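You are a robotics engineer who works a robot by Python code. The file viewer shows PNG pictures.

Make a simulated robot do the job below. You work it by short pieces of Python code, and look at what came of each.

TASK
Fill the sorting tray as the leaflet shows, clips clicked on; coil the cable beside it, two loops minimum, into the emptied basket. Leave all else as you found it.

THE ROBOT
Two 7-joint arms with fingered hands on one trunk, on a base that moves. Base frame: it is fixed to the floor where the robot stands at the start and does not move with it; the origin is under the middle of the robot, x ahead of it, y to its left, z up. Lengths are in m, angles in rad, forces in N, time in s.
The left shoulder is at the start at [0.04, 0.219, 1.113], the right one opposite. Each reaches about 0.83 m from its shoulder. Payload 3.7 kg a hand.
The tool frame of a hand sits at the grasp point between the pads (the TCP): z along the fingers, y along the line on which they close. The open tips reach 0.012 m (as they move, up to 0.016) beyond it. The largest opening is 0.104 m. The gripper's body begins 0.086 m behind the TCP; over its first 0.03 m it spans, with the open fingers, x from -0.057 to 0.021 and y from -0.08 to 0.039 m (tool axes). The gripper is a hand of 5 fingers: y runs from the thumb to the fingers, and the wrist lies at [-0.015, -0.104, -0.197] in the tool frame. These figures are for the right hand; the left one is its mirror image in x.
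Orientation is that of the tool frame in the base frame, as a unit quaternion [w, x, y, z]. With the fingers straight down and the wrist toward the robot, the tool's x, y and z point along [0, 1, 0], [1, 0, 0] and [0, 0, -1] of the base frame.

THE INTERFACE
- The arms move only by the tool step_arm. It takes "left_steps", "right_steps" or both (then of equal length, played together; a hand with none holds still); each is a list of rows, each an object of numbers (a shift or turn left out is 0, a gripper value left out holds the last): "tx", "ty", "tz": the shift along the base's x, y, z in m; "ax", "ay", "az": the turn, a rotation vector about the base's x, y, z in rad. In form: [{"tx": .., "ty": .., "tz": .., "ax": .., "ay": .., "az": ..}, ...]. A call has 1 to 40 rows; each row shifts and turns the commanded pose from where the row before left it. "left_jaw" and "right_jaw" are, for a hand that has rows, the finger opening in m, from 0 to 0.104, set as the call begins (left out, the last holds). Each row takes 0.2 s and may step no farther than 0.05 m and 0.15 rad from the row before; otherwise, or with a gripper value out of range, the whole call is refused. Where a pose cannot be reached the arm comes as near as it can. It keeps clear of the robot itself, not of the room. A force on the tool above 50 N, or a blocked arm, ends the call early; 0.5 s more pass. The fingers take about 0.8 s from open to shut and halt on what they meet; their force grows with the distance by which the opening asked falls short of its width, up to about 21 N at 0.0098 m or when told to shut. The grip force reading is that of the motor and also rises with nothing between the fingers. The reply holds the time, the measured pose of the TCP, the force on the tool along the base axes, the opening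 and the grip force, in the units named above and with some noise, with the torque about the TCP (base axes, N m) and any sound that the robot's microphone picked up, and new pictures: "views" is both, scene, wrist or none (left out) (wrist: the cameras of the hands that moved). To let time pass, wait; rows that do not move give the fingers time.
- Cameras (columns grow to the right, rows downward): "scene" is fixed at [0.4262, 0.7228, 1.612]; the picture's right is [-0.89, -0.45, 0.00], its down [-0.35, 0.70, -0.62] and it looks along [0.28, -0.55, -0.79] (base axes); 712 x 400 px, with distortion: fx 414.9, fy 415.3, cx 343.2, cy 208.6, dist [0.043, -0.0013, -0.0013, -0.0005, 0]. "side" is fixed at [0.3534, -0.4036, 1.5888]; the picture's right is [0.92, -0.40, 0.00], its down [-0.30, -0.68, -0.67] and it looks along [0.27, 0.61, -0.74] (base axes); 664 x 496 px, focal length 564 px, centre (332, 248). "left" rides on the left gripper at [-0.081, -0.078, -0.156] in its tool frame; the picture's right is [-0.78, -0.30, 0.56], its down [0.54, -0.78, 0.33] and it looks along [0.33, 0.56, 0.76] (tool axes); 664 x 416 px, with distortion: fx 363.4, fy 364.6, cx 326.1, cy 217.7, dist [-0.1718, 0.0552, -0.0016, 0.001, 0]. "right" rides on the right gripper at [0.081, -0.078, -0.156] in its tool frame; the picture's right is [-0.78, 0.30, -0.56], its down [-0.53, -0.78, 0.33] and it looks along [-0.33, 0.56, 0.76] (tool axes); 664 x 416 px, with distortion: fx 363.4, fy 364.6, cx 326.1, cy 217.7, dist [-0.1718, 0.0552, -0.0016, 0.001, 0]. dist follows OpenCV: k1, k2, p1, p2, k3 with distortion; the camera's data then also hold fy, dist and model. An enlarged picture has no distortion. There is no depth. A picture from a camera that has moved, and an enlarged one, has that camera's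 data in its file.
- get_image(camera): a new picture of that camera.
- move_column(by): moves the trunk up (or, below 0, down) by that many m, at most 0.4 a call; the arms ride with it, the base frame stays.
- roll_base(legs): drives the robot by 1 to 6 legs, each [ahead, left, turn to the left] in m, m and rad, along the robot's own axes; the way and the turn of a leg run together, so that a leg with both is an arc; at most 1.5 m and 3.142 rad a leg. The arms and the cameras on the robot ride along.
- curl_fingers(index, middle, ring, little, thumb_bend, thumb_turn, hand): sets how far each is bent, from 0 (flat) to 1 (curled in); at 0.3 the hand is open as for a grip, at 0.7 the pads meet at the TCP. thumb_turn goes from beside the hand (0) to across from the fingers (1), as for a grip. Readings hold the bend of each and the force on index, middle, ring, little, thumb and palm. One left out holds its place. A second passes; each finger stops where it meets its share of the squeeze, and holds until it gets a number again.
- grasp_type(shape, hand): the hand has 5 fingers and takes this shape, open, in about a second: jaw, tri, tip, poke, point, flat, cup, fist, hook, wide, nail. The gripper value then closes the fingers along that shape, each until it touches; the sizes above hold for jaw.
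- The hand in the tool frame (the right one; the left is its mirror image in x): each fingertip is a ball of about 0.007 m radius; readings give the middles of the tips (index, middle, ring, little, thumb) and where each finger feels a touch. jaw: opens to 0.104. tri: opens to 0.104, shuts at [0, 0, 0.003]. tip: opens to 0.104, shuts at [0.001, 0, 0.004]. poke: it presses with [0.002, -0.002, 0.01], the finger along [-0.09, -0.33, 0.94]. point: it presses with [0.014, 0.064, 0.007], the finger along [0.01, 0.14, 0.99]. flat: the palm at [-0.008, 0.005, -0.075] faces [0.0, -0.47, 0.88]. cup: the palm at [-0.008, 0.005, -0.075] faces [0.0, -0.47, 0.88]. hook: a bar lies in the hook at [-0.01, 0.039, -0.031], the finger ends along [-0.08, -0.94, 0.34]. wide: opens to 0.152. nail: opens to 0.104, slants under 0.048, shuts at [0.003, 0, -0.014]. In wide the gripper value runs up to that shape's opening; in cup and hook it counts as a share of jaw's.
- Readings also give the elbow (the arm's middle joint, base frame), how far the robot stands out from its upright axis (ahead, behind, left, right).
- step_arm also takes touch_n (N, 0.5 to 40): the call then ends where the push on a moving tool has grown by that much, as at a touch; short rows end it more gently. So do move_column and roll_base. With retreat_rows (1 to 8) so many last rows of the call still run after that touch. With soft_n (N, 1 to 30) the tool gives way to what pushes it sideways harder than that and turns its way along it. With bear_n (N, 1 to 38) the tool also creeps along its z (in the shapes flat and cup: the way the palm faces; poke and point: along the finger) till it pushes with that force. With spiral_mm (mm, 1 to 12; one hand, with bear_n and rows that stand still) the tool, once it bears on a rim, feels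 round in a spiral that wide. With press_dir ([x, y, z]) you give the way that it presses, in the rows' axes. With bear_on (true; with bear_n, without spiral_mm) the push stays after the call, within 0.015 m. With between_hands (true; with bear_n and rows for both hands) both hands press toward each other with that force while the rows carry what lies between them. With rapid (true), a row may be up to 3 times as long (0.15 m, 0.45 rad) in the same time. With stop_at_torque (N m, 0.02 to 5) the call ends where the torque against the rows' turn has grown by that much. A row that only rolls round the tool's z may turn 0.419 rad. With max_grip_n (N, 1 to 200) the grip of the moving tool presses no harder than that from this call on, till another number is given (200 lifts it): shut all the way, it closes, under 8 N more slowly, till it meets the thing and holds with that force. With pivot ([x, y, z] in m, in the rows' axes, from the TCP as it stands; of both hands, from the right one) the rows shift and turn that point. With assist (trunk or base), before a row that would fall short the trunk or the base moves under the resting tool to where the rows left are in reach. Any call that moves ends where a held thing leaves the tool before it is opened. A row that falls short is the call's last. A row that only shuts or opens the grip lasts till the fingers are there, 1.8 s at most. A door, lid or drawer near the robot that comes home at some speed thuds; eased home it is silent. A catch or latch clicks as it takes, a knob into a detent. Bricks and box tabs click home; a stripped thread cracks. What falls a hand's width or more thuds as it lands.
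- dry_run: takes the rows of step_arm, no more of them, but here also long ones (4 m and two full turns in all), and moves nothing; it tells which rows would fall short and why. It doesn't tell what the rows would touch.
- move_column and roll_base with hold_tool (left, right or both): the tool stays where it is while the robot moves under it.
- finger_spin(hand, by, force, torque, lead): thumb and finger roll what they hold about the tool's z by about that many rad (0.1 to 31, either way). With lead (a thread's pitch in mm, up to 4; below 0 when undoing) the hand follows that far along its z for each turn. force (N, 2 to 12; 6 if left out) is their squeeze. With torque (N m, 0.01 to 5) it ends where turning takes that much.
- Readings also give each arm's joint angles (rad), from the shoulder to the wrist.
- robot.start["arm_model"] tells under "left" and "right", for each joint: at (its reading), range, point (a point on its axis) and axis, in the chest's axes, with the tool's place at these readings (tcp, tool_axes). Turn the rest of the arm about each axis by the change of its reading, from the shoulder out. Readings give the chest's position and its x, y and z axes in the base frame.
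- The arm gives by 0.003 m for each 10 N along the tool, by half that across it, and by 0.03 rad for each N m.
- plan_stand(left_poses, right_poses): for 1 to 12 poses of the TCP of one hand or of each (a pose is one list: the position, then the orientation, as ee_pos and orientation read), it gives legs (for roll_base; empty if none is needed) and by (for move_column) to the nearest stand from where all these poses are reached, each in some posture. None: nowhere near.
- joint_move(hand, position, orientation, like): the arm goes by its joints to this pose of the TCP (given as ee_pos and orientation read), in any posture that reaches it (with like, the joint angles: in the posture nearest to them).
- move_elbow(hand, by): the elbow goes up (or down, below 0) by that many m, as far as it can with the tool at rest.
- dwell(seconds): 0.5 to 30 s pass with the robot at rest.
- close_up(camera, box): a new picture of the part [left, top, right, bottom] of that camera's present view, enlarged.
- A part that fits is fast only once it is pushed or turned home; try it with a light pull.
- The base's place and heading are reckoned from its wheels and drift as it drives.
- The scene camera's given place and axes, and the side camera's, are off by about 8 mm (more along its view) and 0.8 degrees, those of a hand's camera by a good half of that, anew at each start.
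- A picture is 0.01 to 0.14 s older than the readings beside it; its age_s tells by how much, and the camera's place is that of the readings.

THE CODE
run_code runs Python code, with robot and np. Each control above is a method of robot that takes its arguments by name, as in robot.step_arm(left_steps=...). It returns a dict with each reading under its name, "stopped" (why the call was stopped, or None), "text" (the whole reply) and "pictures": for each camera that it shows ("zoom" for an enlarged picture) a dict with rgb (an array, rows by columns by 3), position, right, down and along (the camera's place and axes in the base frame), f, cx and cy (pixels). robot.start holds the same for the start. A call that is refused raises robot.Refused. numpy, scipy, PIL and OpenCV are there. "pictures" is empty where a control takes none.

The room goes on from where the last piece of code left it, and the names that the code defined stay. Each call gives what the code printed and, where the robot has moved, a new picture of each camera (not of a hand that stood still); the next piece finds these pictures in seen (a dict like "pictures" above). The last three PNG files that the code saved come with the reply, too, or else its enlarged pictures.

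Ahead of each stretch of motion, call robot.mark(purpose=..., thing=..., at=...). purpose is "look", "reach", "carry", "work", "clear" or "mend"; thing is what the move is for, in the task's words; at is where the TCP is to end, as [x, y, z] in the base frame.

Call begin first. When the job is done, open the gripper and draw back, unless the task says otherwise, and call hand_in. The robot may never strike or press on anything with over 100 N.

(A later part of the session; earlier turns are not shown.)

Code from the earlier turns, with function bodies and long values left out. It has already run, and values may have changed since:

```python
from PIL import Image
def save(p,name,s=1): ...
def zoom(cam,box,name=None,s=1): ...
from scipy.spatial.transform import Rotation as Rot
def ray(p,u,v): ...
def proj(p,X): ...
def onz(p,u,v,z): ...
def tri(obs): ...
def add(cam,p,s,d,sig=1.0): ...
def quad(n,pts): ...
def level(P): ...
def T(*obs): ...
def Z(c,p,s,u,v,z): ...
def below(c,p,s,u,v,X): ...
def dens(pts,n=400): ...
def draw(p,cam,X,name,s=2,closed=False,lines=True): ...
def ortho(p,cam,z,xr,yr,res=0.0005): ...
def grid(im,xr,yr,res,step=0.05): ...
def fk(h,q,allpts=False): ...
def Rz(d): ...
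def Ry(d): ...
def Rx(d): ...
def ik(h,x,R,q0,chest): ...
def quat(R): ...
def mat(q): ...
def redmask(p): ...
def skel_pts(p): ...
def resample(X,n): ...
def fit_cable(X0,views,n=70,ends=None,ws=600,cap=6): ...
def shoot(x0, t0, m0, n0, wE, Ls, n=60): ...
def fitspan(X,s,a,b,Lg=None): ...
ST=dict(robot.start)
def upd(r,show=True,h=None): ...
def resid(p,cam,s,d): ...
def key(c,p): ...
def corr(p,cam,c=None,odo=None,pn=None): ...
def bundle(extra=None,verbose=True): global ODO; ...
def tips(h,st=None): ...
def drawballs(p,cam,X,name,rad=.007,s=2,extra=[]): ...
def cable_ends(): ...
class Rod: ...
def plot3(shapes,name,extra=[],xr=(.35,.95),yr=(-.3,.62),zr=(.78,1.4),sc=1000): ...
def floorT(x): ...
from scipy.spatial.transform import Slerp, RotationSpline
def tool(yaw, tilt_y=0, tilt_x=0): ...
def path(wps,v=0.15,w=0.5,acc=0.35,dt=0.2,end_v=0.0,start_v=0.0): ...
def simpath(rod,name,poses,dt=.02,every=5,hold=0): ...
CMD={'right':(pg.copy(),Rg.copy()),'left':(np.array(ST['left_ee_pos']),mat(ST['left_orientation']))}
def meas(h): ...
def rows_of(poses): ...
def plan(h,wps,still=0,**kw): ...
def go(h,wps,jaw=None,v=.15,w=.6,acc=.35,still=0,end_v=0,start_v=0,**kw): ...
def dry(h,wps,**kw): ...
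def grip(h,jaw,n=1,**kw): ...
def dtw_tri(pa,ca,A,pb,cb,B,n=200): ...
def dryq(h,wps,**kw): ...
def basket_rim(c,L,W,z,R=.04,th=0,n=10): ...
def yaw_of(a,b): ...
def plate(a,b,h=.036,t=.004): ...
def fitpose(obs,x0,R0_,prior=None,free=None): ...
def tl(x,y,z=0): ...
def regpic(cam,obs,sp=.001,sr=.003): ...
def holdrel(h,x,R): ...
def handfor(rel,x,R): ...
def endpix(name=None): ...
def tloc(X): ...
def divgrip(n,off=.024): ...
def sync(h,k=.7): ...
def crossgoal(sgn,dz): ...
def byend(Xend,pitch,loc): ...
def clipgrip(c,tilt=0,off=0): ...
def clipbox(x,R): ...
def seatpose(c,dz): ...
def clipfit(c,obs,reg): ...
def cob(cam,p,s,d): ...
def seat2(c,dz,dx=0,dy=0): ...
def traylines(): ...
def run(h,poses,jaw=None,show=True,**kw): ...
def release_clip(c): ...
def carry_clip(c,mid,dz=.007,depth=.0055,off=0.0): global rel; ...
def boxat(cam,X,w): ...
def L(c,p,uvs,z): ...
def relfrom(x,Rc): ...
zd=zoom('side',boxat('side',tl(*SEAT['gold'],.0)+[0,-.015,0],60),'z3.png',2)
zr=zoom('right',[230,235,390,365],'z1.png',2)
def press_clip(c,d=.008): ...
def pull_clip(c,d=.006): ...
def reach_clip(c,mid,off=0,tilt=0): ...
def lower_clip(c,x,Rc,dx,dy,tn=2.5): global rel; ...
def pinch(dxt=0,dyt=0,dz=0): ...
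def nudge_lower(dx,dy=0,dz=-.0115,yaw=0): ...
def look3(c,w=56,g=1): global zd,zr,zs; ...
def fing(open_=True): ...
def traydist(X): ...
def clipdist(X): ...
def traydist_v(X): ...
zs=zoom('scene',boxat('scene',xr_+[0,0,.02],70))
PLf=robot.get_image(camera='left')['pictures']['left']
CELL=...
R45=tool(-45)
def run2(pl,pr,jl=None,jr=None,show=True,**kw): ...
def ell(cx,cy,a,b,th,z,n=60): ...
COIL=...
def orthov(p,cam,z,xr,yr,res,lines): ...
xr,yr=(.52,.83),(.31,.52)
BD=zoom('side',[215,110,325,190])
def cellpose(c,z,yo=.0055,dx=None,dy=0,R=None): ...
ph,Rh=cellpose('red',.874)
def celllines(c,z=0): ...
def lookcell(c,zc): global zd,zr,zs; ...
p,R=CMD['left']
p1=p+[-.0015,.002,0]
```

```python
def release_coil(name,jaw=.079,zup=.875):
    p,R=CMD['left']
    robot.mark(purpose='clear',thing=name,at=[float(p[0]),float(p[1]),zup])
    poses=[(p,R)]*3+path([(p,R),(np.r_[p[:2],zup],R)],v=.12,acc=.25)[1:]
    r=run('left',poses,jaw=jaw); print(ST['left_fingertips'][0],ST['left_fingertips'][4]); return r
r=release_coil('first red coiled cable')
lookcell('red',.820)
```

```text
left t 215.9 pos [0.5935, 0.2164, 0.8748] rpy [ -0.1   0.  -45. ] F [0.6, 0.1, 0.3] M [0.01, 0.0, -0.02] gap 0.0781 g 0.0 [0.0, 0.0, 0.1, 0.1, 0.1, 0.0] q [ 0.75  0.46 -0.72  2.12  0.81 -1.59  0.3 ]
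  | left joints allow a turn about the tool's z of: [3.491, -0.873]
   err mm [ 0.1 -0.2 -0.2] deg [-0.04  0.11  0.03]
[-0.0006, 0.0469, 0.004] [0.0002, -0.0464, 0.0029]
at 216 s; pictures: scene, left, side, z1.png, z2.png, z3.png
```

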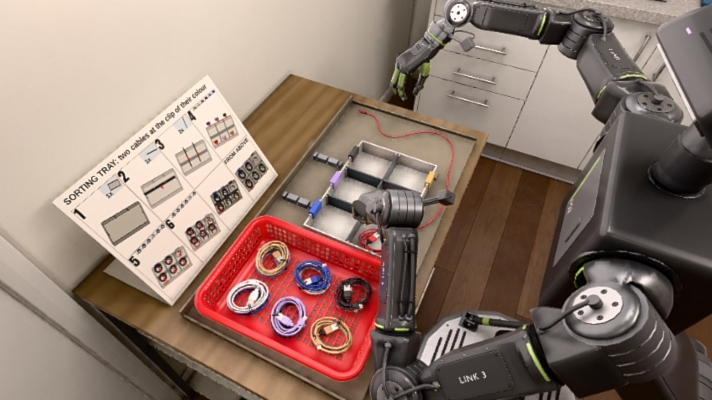

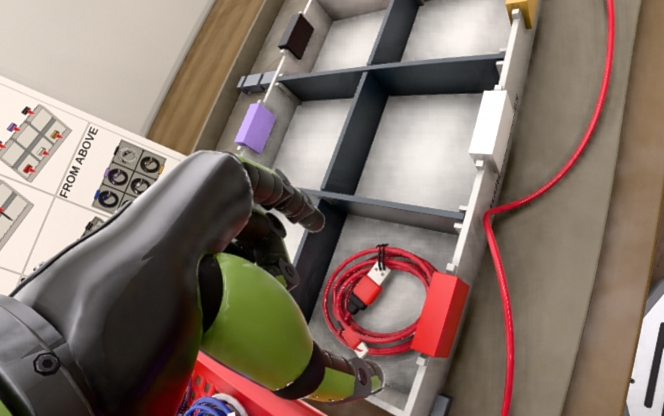

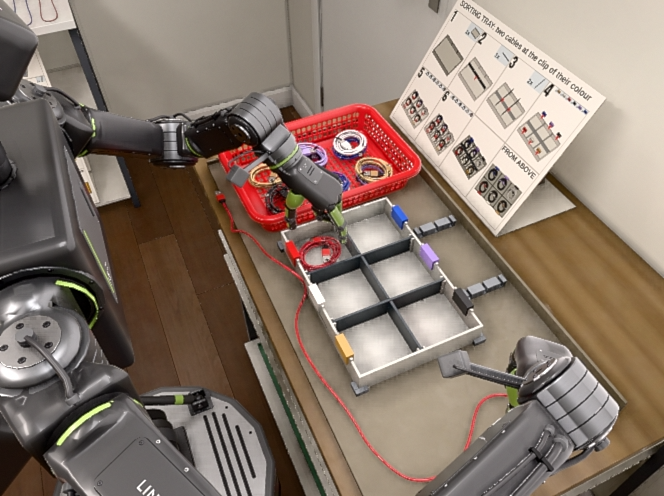

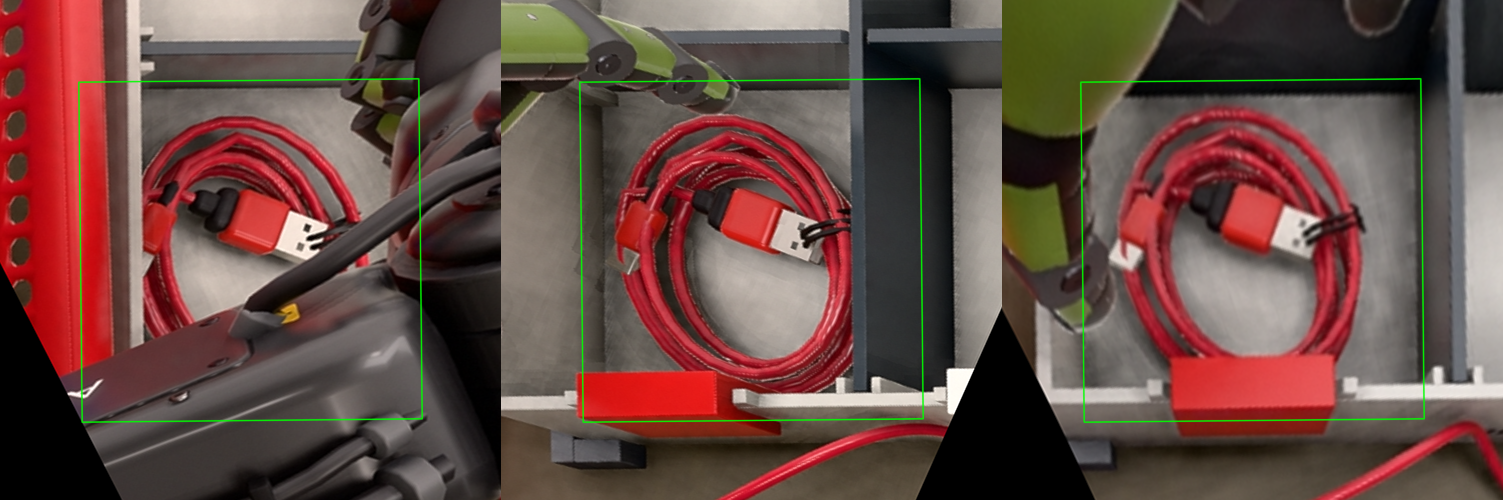

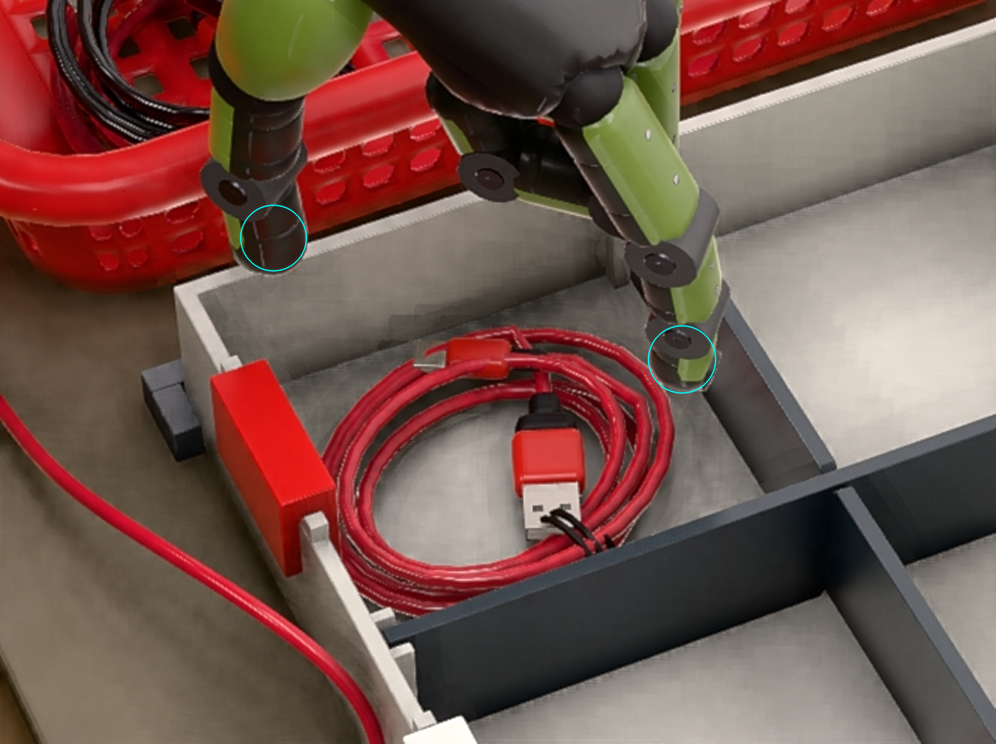

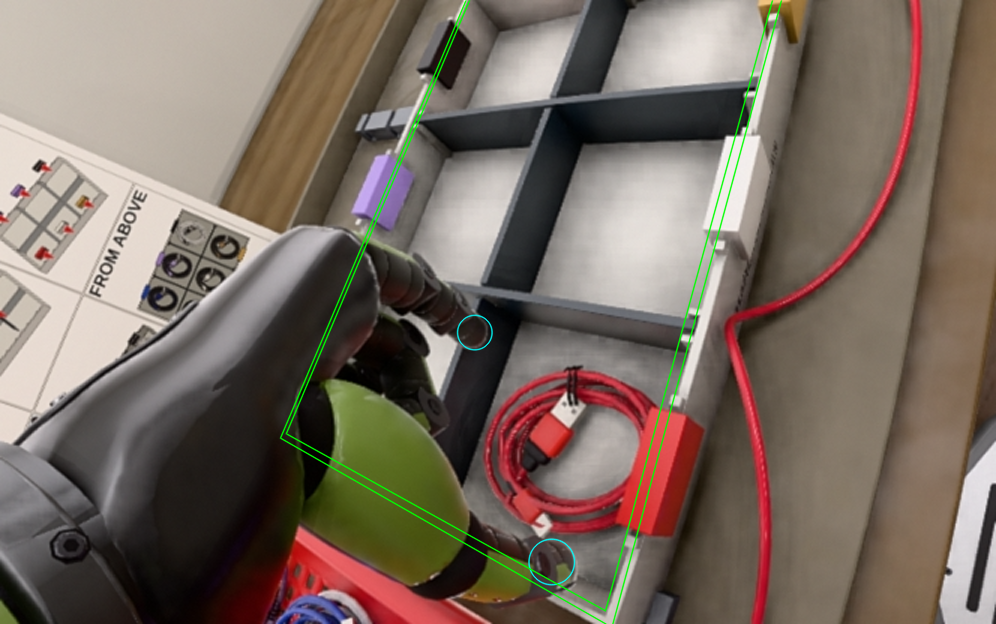

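```python
from scipy.ndimage import gaussian_filter1d
def arch(p0,p1,zt,R0_,R1_,v=.22,acc=.35,dec=.16,up=.035,down=.04,alat=.35,dt=.2):
    """vertical rise, rounded travel at height zt, vertical descent"""
    p0=np.array(p0,float); p1=np.array(p1,float); n=400
    za=min(p0[2]+up,zt); zb=min(p1[2]+down,zt)
    A=np.r_[p0[:2],za]; B=np.r_[p1[:2],zb]
    t=np.linspace(0,1,n)[:,None]; ha=max(zt-za,0)*4/3; hb=max(zt-zb,0)*4/3
    C=[A,A+[0,0,ha],B+[0,0,hb],B]
    mid=(1-t)**3*C[0]+3*(1-t)**2*t*C[1]+3*(1-t)*t**2*C[2]+t**3*C[3]
    Pp=np.vstack([np.linspace(p0,A,40)[:-1],mid,np.linspace(B,p1,40)[1:]])
    S=np.r_[0,np.cumsum(np.linalg.norm(np.diff(Pp,axis=0),axis=1)+1e-9)]; s=np.linspace(0,S[-1],500); Pp=np.stack([np.interp(s,S,Pp[:,i]) for i in range(3)],1); ds=s[1]
    Tn=np.gradient(Pp,ds,axis=0); kap=gaussian_filter1d(np.linalg.norm(np.gradient(Tn,ds,axis=0),axis=1),.006/ds)+1e-6
    vv=np.minimum(v,np.sqrt(alat/kap)); vv[0]=vv[-1]=0
    for i in range(1,len(s)): vv[i]=min(vv[i],np.sqrt(vv[i-1]**2+2*acc*ds))
    for i in range(len(s)-2,-1,-1): vv[i]=min(vv[i],np.sqrt(vv[i+1]**2+2*(dec if s[-1]-s[i]<.06 else acc)*ds))
    Tt=np.r_[0,np.cumsum(2*ds/(vv[1:]+vv[:-1]))]; m=int(np.ceil(Tt[-1]/dt)); sn=np.interp(np.linspace(0,Tt[-1],m+1),Tt,s)
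    sl=Slerp([0,1],Rot.from_matrix([R0_,R1_])); out=[]
    for a in sn:
        P=np.array([np.interp(a,s,Pp[:,i]) for i in range(3)]); d=np.linalg.norm(p1[:2]-p0[:2]); u=np.clip(np.linalg.norm(P[:2]-p0[:2])/max(d,1e-6),0,1)
        out.append((P,sl(u).as_matrix()))
    out[-1]=(p1,R1_); return out
for P,_ in arch([.581,.364,.834],cellpose('black',.8265)[0],.915,R45,R45,up=.04,down=.045): print(P.round(3),end=' ')
BS=zoom('scene',[195,210,405,370]); BD=zoom('side',[235,115,405,225])
COIL.update(b=[.675,.4655,.0405,.0375,-70],c=[.7755,.467,.040,.037,80],d=[.5815,.362,.041,.035,90],e=[.679,.362,.0405,.035,0],f=[.780,.365,.0435,.036,-70],a=[.584,.457,.041,.035,0])
Ls=[ell(*v,.83) for v in COIL.values()]+[np.array([[v[0],v[1],0]])+np.array([[-.051],[.051]])*R45[:,1] for v in COIL.values()]
Image.fromarray(np.hstack([orthov(p_,c_,.831,xr,yr,.00035,Ls) for p_,c_ in ((BS,'scene'),(BD,'side'),(PLf,'left'))])).save('z1.png')
```

```text
[0.581 0.364 0.834] [0.581 0.364 0.841] [0.581 0.364 0.86 ] [0.582 0.362 0.88 ] [0.586 0.347 0.893] [0.596 0.318 0.903] [0.609 0.278 0.91 ] [0.622 0.238 0.913] [0.636 0.198 0.915] [0.649 0.157 0.915] [0.662 0.117 0.912] [0.675 0.077 0.907] [0.688 0.039 0.899] [0.696 0.015 0.887] [0.699 0.005 0.873] [0.699 0.004 0.853] [0.699 0.004 0.838] [0.699 0.004 0.829] [0.699 0.004 0.826]
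at 216 s; pictures: z1.png
```

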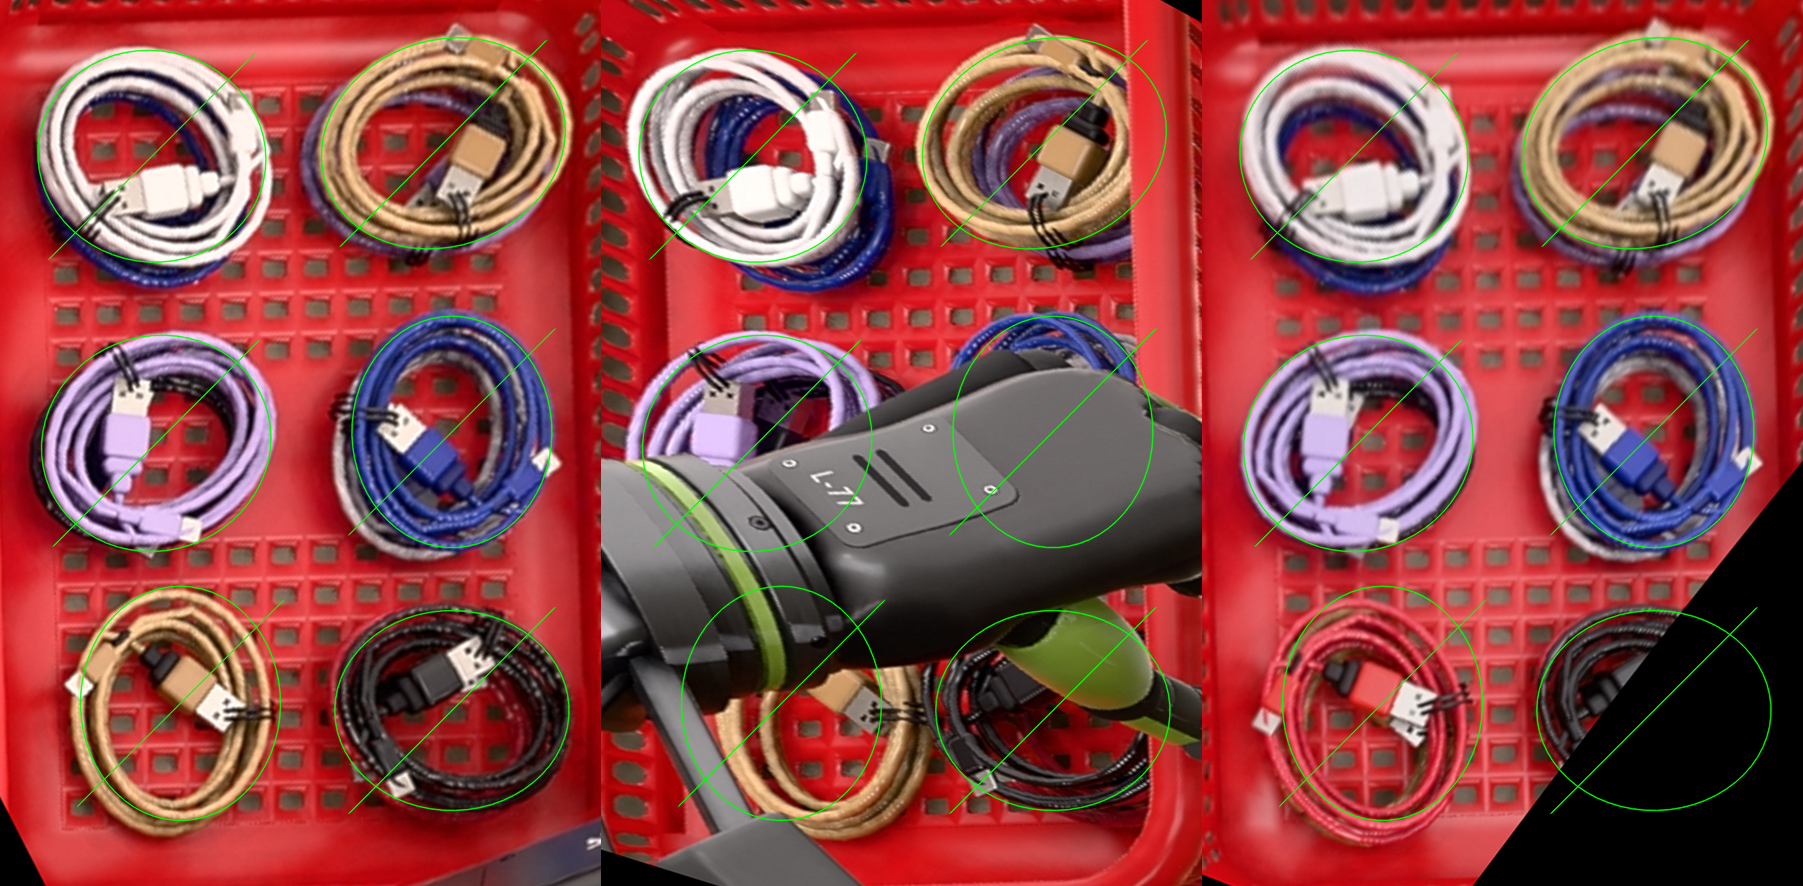

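```python
def reach_coil(k,name,z,R=None,jaw=.089,up=.045,zt=.912,off=(0,0)):
    R=R45 if R is None else R
    p,Rc=CMD['left']; tgt=np.array([COIL[k][0]+off[0],COIL[k][1]+off[1],z])
    robot.mark(purpose='reach',thing=name,at=list(map(float,tgt)))
    poses=arch(p,tgt,zt,Rc,R,up=max(.878-p[2],.008),down=.882-z)
    return run('left',poses,jaw=jaw)
def pinch_coil():
    r=grip('left',0.0,n=3,max_grip_n=8); print(ST['left_fingertips'][0],ST['left_fingertips'][4],ST.get('left_touch')); return r
def lookstack(k,zc):
    global zr,zs,zd
    X=np.array([*COIL[k][:2],zc]); zr=robot.get_image(camera='left')['pictures']['left']; zs=zoom('scene',boxat('scene',X,130)); zd=zoom('side',boxat('side',X,100))
    xr_=(X[0]-.07,X[0]+.07); yr_=(X[1]-.07,X[1]+.07); tp=tips('left')[[0,4]]
    Ls=[ell(*COIL[k],zc)]+[ell(t[0],t[1],.007,.007,0,0) for t in tp]
    Image.fromarray(np.hstack([orthov(p_,c_,zc,xr_,yr_,.0003,Ls) for p_,c_ in ((zs,'scene'),(zd,'side'),(zr,'left'))])).save('z1.png')
    drawballs(zd,'side',tp,'z2.png',s=1.2)
r=reach_coil('d','first black coiled cable',.833)
if not r['stopped'] and max(ST['left_finger forces'])<2: pinch_coil()
lookstack('d',.831)
```

```text
left t 218.4 pos [0.5805, 0.3633, 0.8341] rpy [ -0.1   0.  -45. ] F [-1.1, -0.3, -0.9] M [-0.01, 0.01, 0.01] gap 0.0886 g 0.0 [0.1, 0.0, 0.0, 0.0, 0.1, 0.0] q [ 0.39  0.84 -0.38  2.15  1.06 -1.36 -0.03]
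  | left joints allow a turn about the tool's z of: [3.316, -1.222]
   err mm [-1.   1.3  1.1] deg [-0.04  0.11  0.03]
left t 220.3 pos [0.5807, 0.3635, 0.8344] rpy [ -0.1   0.  -45. ] F [0.2, 0.5, -0.9] M [0.0, 0.04, 0.0] gap 0.0666 g 8.1 [7.7, 0.1, 0.0, 0.0, 7.4, 0.0] q [ 0.4   0.84 -0.38  2.16  1.06 -1.36 -0.03]
  | left joints allow a turn about the tool's z of: [3.316, -1.222]
   err mm [-0.8  1.5  1.4] deg [-0.04  0.11  0.03]
[-0.0005, 0.0385, 0.0041] [-0.0011, -0.0419, 0.0032] [[-0.0004, 0.0343, 0.004], None, None, None, [0.0, -0.037, 0.0003]]
at 220 s; pictures: scene, left, side, z1.png, z2.png
```

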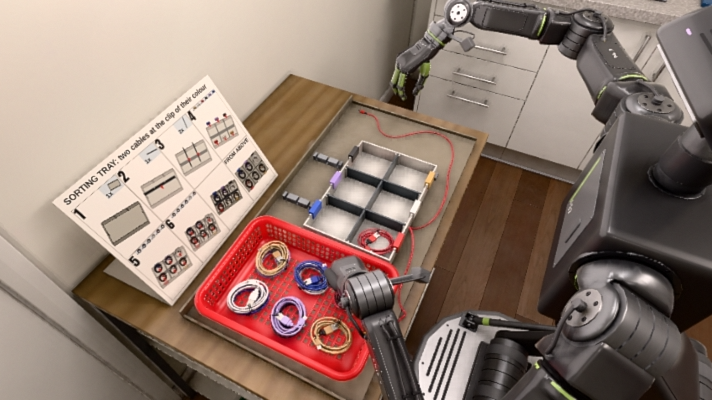

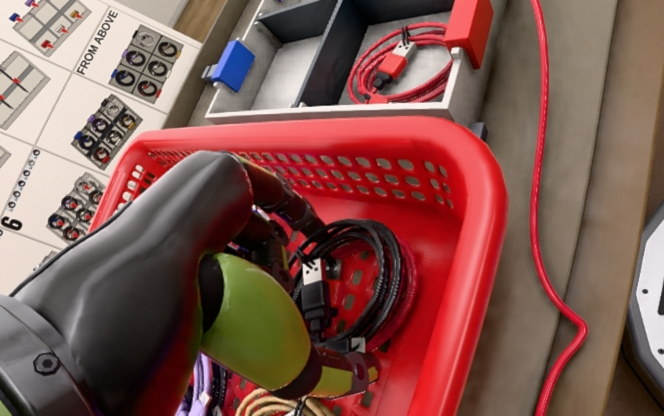

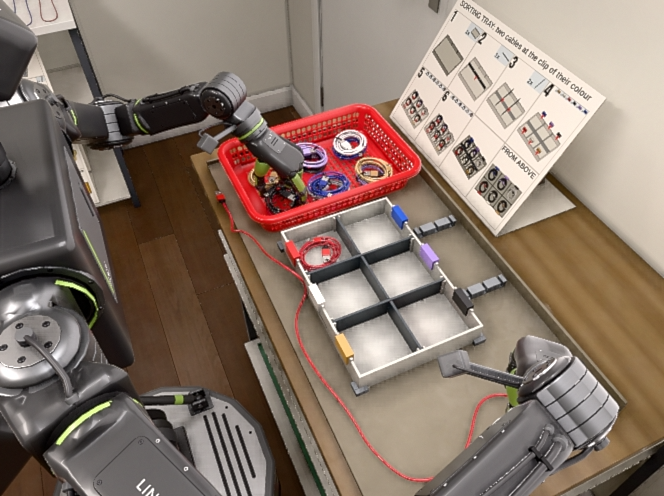

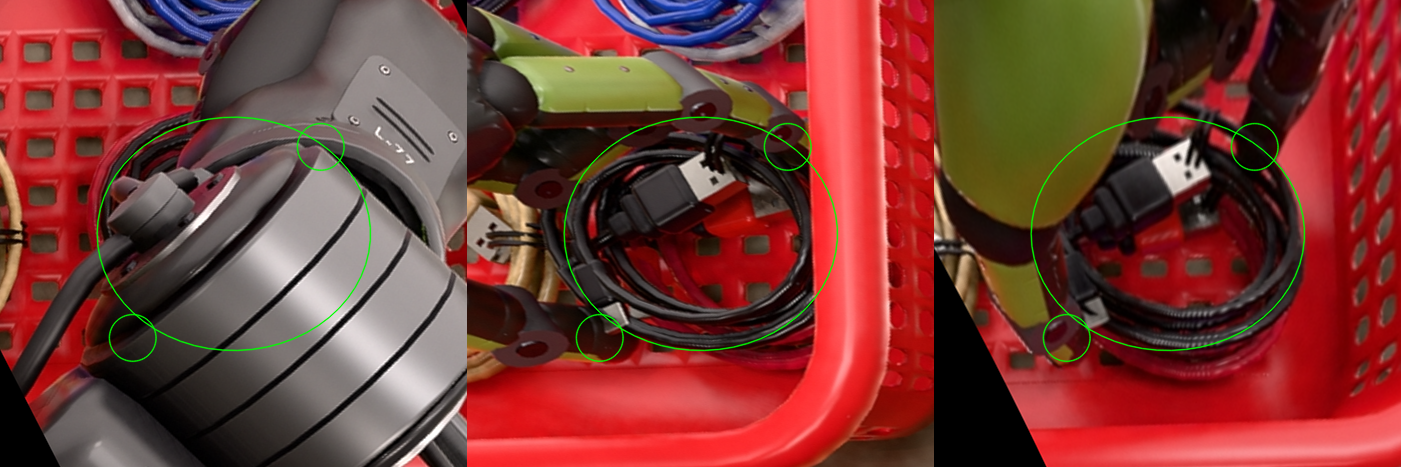

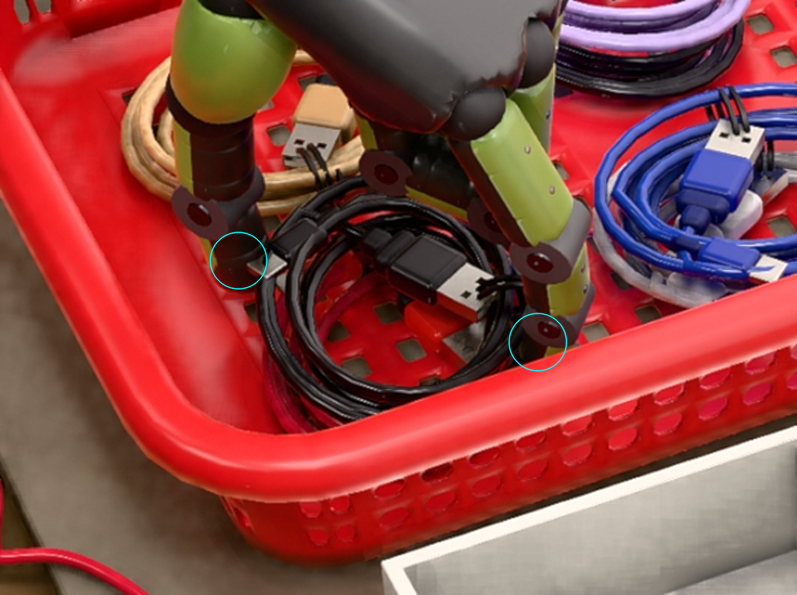

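```python
def carry_coil(c,name,z,yo=-.001,dx=None,dy=0,zt=.916):
    p,Rc=CMD['left']; P,R=cellpose(c,z,yo,dx,dy)
    robot.mark(purpose='carry',thing=name,at=list(map(float,P)))
    r=run('left',arch(p,P,zt,Rc,R,up=.876-p[2],down=.874-z)); print(ST['left_fingertips'][0],ST['left_fingertips'][4]); return r
r=carry_coil('black','first black coiled cable',.8255,dx=-.0015)
lookcell('black',.821)
```

```text
left t 224.8 pos [0.7051, 0.0005, 0.8244] rpy [  0.   0. -45.] F [0.7, -0.8, -0.1] M [0.0, 0.02, -0.03] gap 0.0666 g 7.9 [7.6, 0.1, 0.0, 0.1, 7.6, 0.0] q [ 1.27 -0.06 -1.41  1.14  0.95 -1.01  0.47]
  | left joints allow a turn about the tool's z of: [0.873, -1.047]
   err mm [ 0.8  0.6 -1.1] deg [0.   0.   0.03]
[-0.0005, 0.0385, 0.0041] [-0.0011, -0.0419, 0.0032]
at 225 s; pictures: scene, left, side, z1.png, z2.png, z3.png
```

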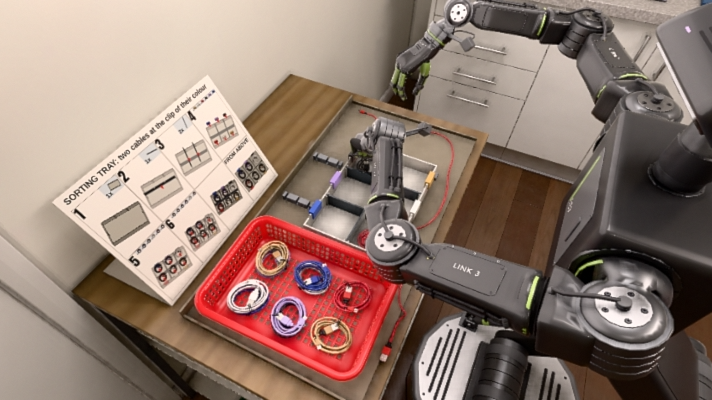

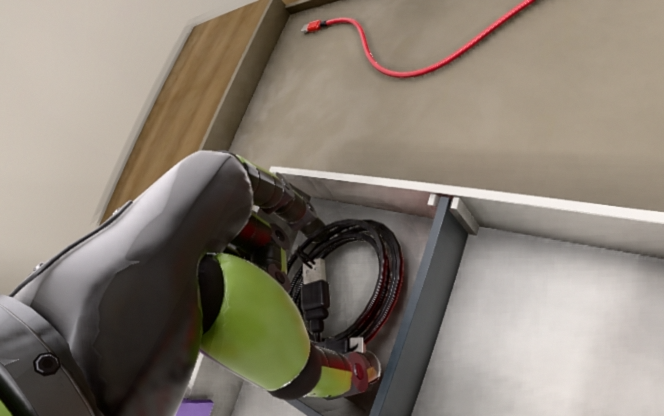

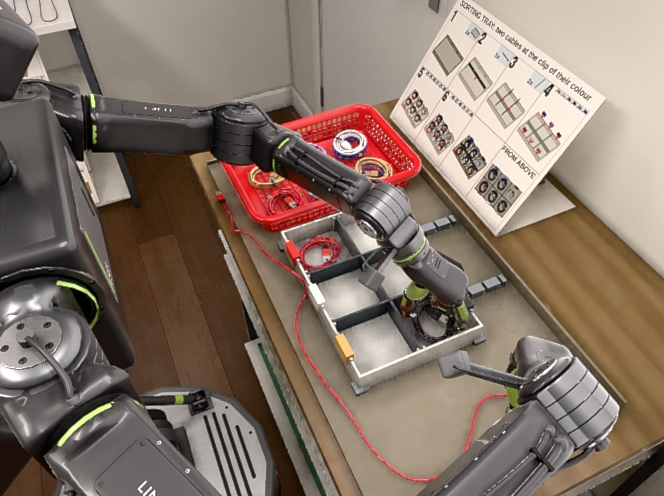

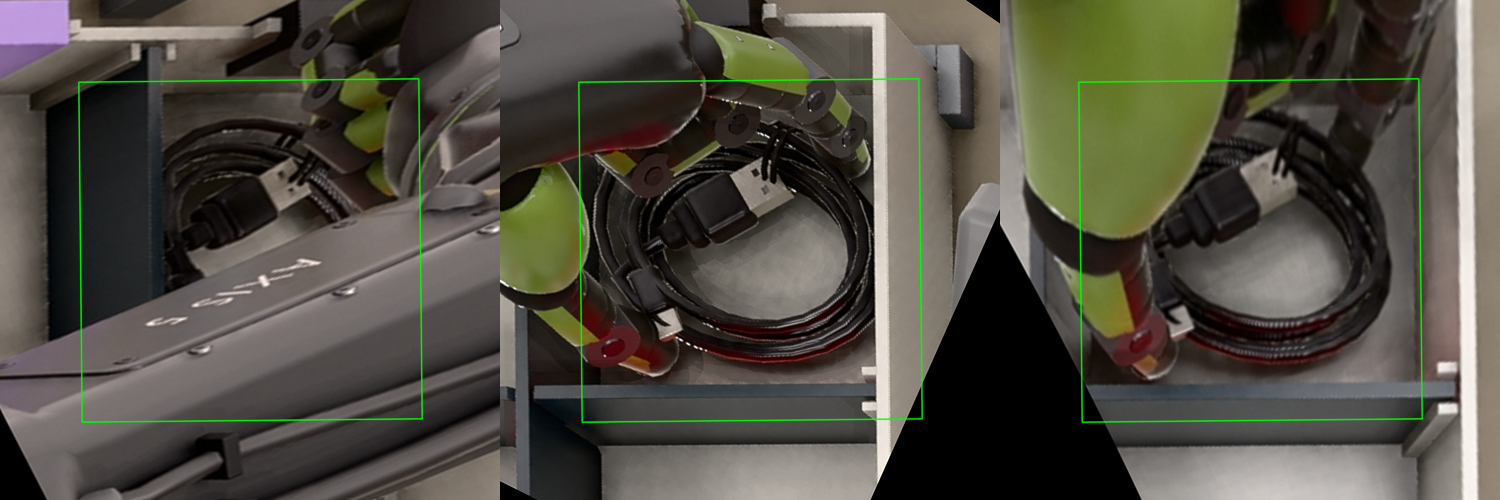

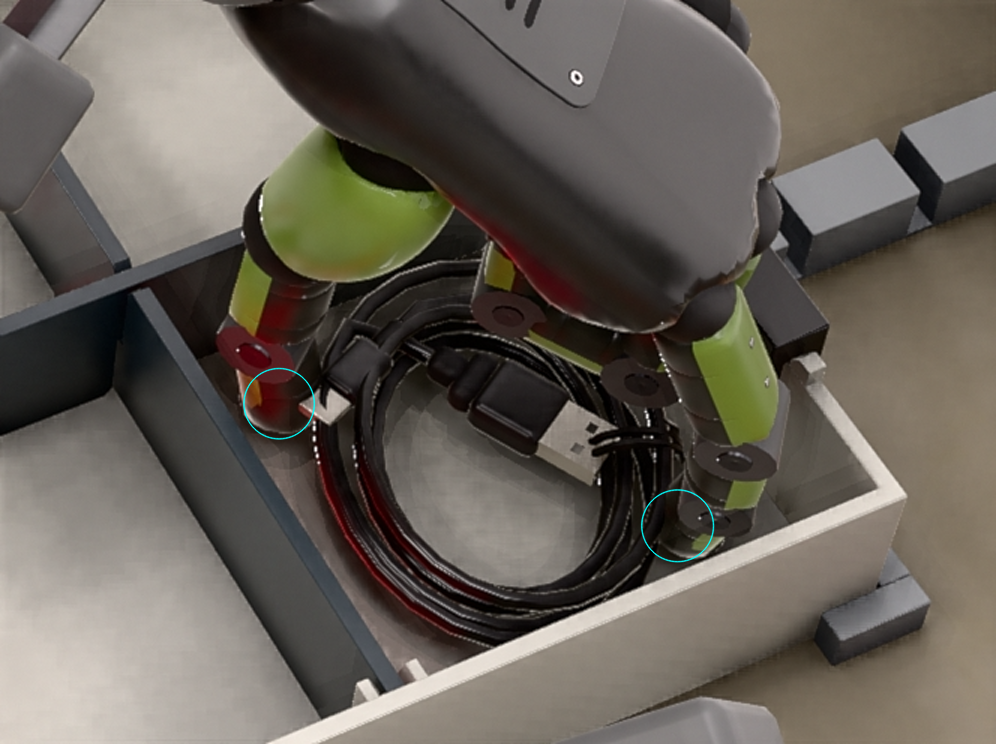

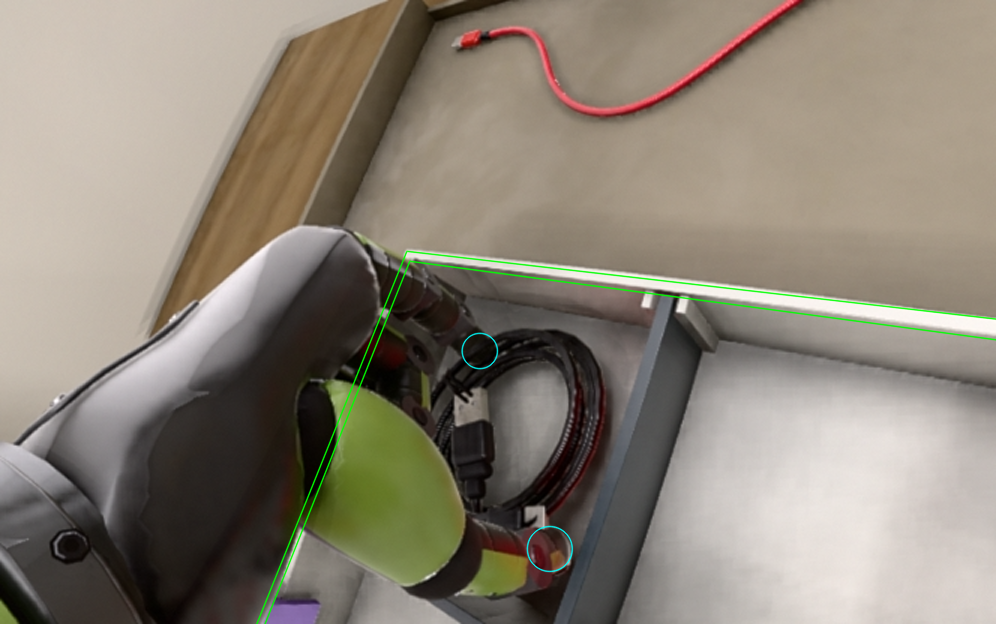

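```python
def open_coil(name,jaw=.088):
    p,R=CMD['left']; robot.mark(purpose='clear',thing=name,at=list(map(float,p+[0,0,.002])))
    return run('left',[(p,R),(p,R),(p+[0,0,.002],R)],jaw=jaw)
def cycle_pick(prev,k,name,z,R=None,jaw=.089,off=(0,0)):
    r=open_coil(prev)
    if max(ST['left_finger forces'])>3 or r['stopped']: print('contact on opening'); return False
    r=reach_coil(k,name,z,R=R,jaw=jaw if abs(jaw-.088)>.003 else None,off=off)
    if r['stopped'] or max(ST['left_finger forces'])>2: print('contact on reaching'); lookstack(k,z-.003); return False
    pinch_coil(); lookstack(k,z-.003); return True
cycle_pick('first black coiled cable','e','first blue coiled cable',.833)
```

```text
left t 226.3 pos [0.7045, -0.0011, 0.8276] rpy [  0.   0. -45.] F [0.0, -0.1, -0.2] M [0.0, -0.01, 0.01] gap 0.0883 g 0.0 [0.0, 0.0, 0.0, 0.0, 0.0, 0.0] q [ 1.29 -0.05 -1.44  1.15  0.97 -1.    0.48]
  | left joints allow a turn about the tool's z of: [0.873, -1.047]
   err mm [ 0.2 -1.   0.1] deg [0.   0.   0.03]
left t 230.4 pos [0.6768, 0.3618, 0.8337] rpy [  0.    0.1 -45. ] F [0.1, -0.5, 0.1] M [-0.01, 0.01, -0.02] gap 0.0883 g 0.1 [0.0, 0.1, 0.0, 0.0, 0.1, 0.0] q [ 1.18  0.97 -1.3   1.77  1.35 -0.91 -0.01]
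  | left joints allow a turn about the tool's z of: [2.793, -2.967]
   err mm [-2.2 -0.2  0.7] deg [0.11 0.04 0.03]
left t 232.1 pos [0.6769, 0.3622, 0.8336] rpy [  0.    0.  -44.8] F [0.6, -0.6, 0.2] M [-0.03, 0.03, -0.01] gap 0.0769 g 8.1 [5.6, 0.0, 0.0, 0.1, 5.8, 0.0] q [ 1.18  0.97 -1.3   1.77  1.35 -0.91 -0.01]
  | left joints allow a turn about the tool's z of: [2.793, -2.967]
   err mm [-2.1  0.2  0.6] deg [0.   0.   0.18]
[-0.0008, 0.044, 0.0048] [0.0004, -0.0435, 0.003] [[0.0027, 0.0403, 0.0049], None, None, None, [-0.0018, -0.0386, 0.0032]]
at 232 s; pictures: scene, left, side, z1.png, z2.png
```

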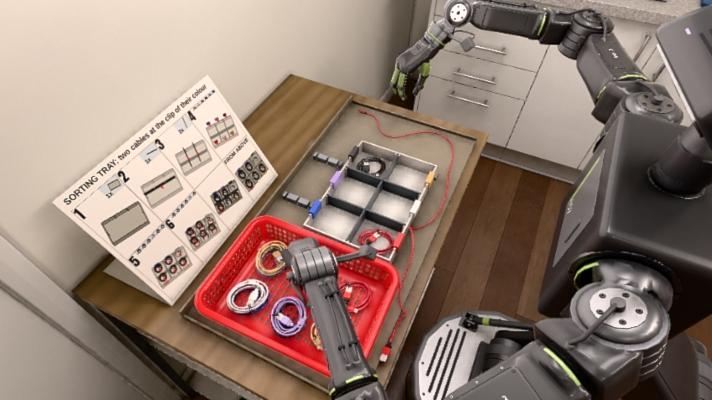

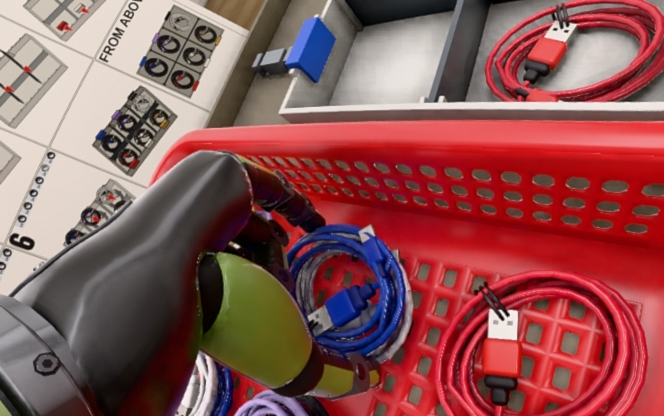

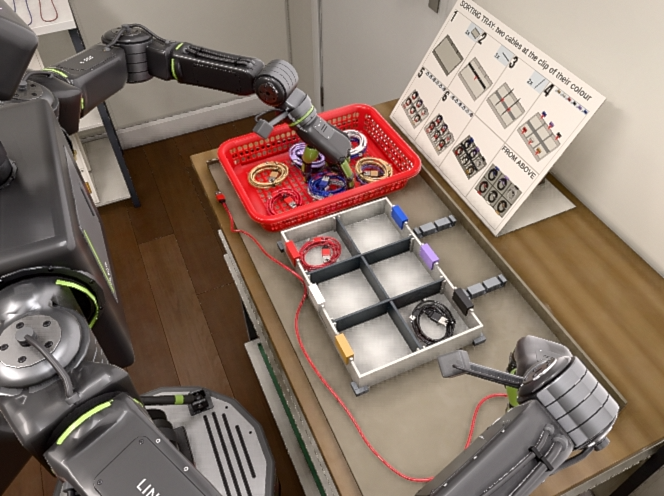

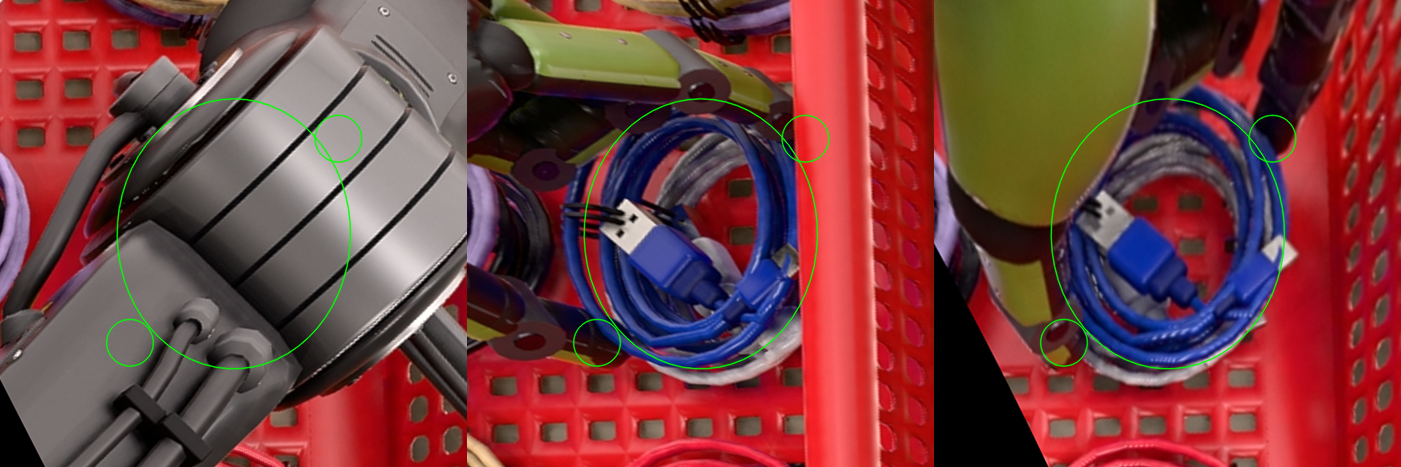

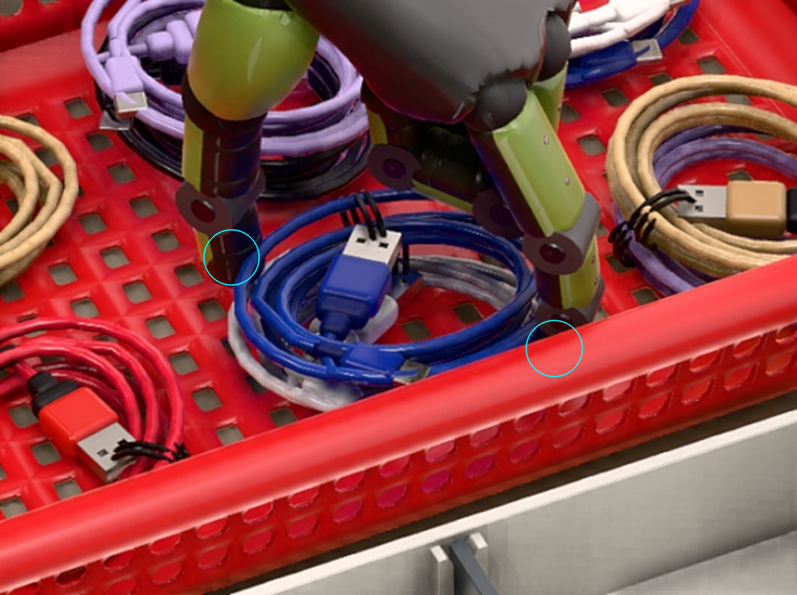

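```python
r=carry_coil('blue','first blue coiled cable',.8255,dx=-.003,zt=.908)
lookcell('blue',.821)
```

```text
left t 235.2 pos [0.7003, 0.2111, 0.8267] rpy [  0.    0.1 -44.8] F [0.1, -0.1, 0.0] M [0.0, 0.01, -0.01] gap 0.0773 g 7.5 [5.4, 0.0, 0.0, 0.0, 5.8, 0.0] q [ 1.22  0.56 -1.37  1.64  1.09 -0.98  0.31]
  | left joints allow a turn about the tool's z of: [1.745, -2.967]
   err mm [-0.4  0.1  1.2] deg [0.11 0.04 0.18]
[0.0004, 0.0438, 0.0044] [0.0004, -0.0435, 0.003]
at 235 s; pictures: scene, left, side, z1.png, z2.png, z3.png
```

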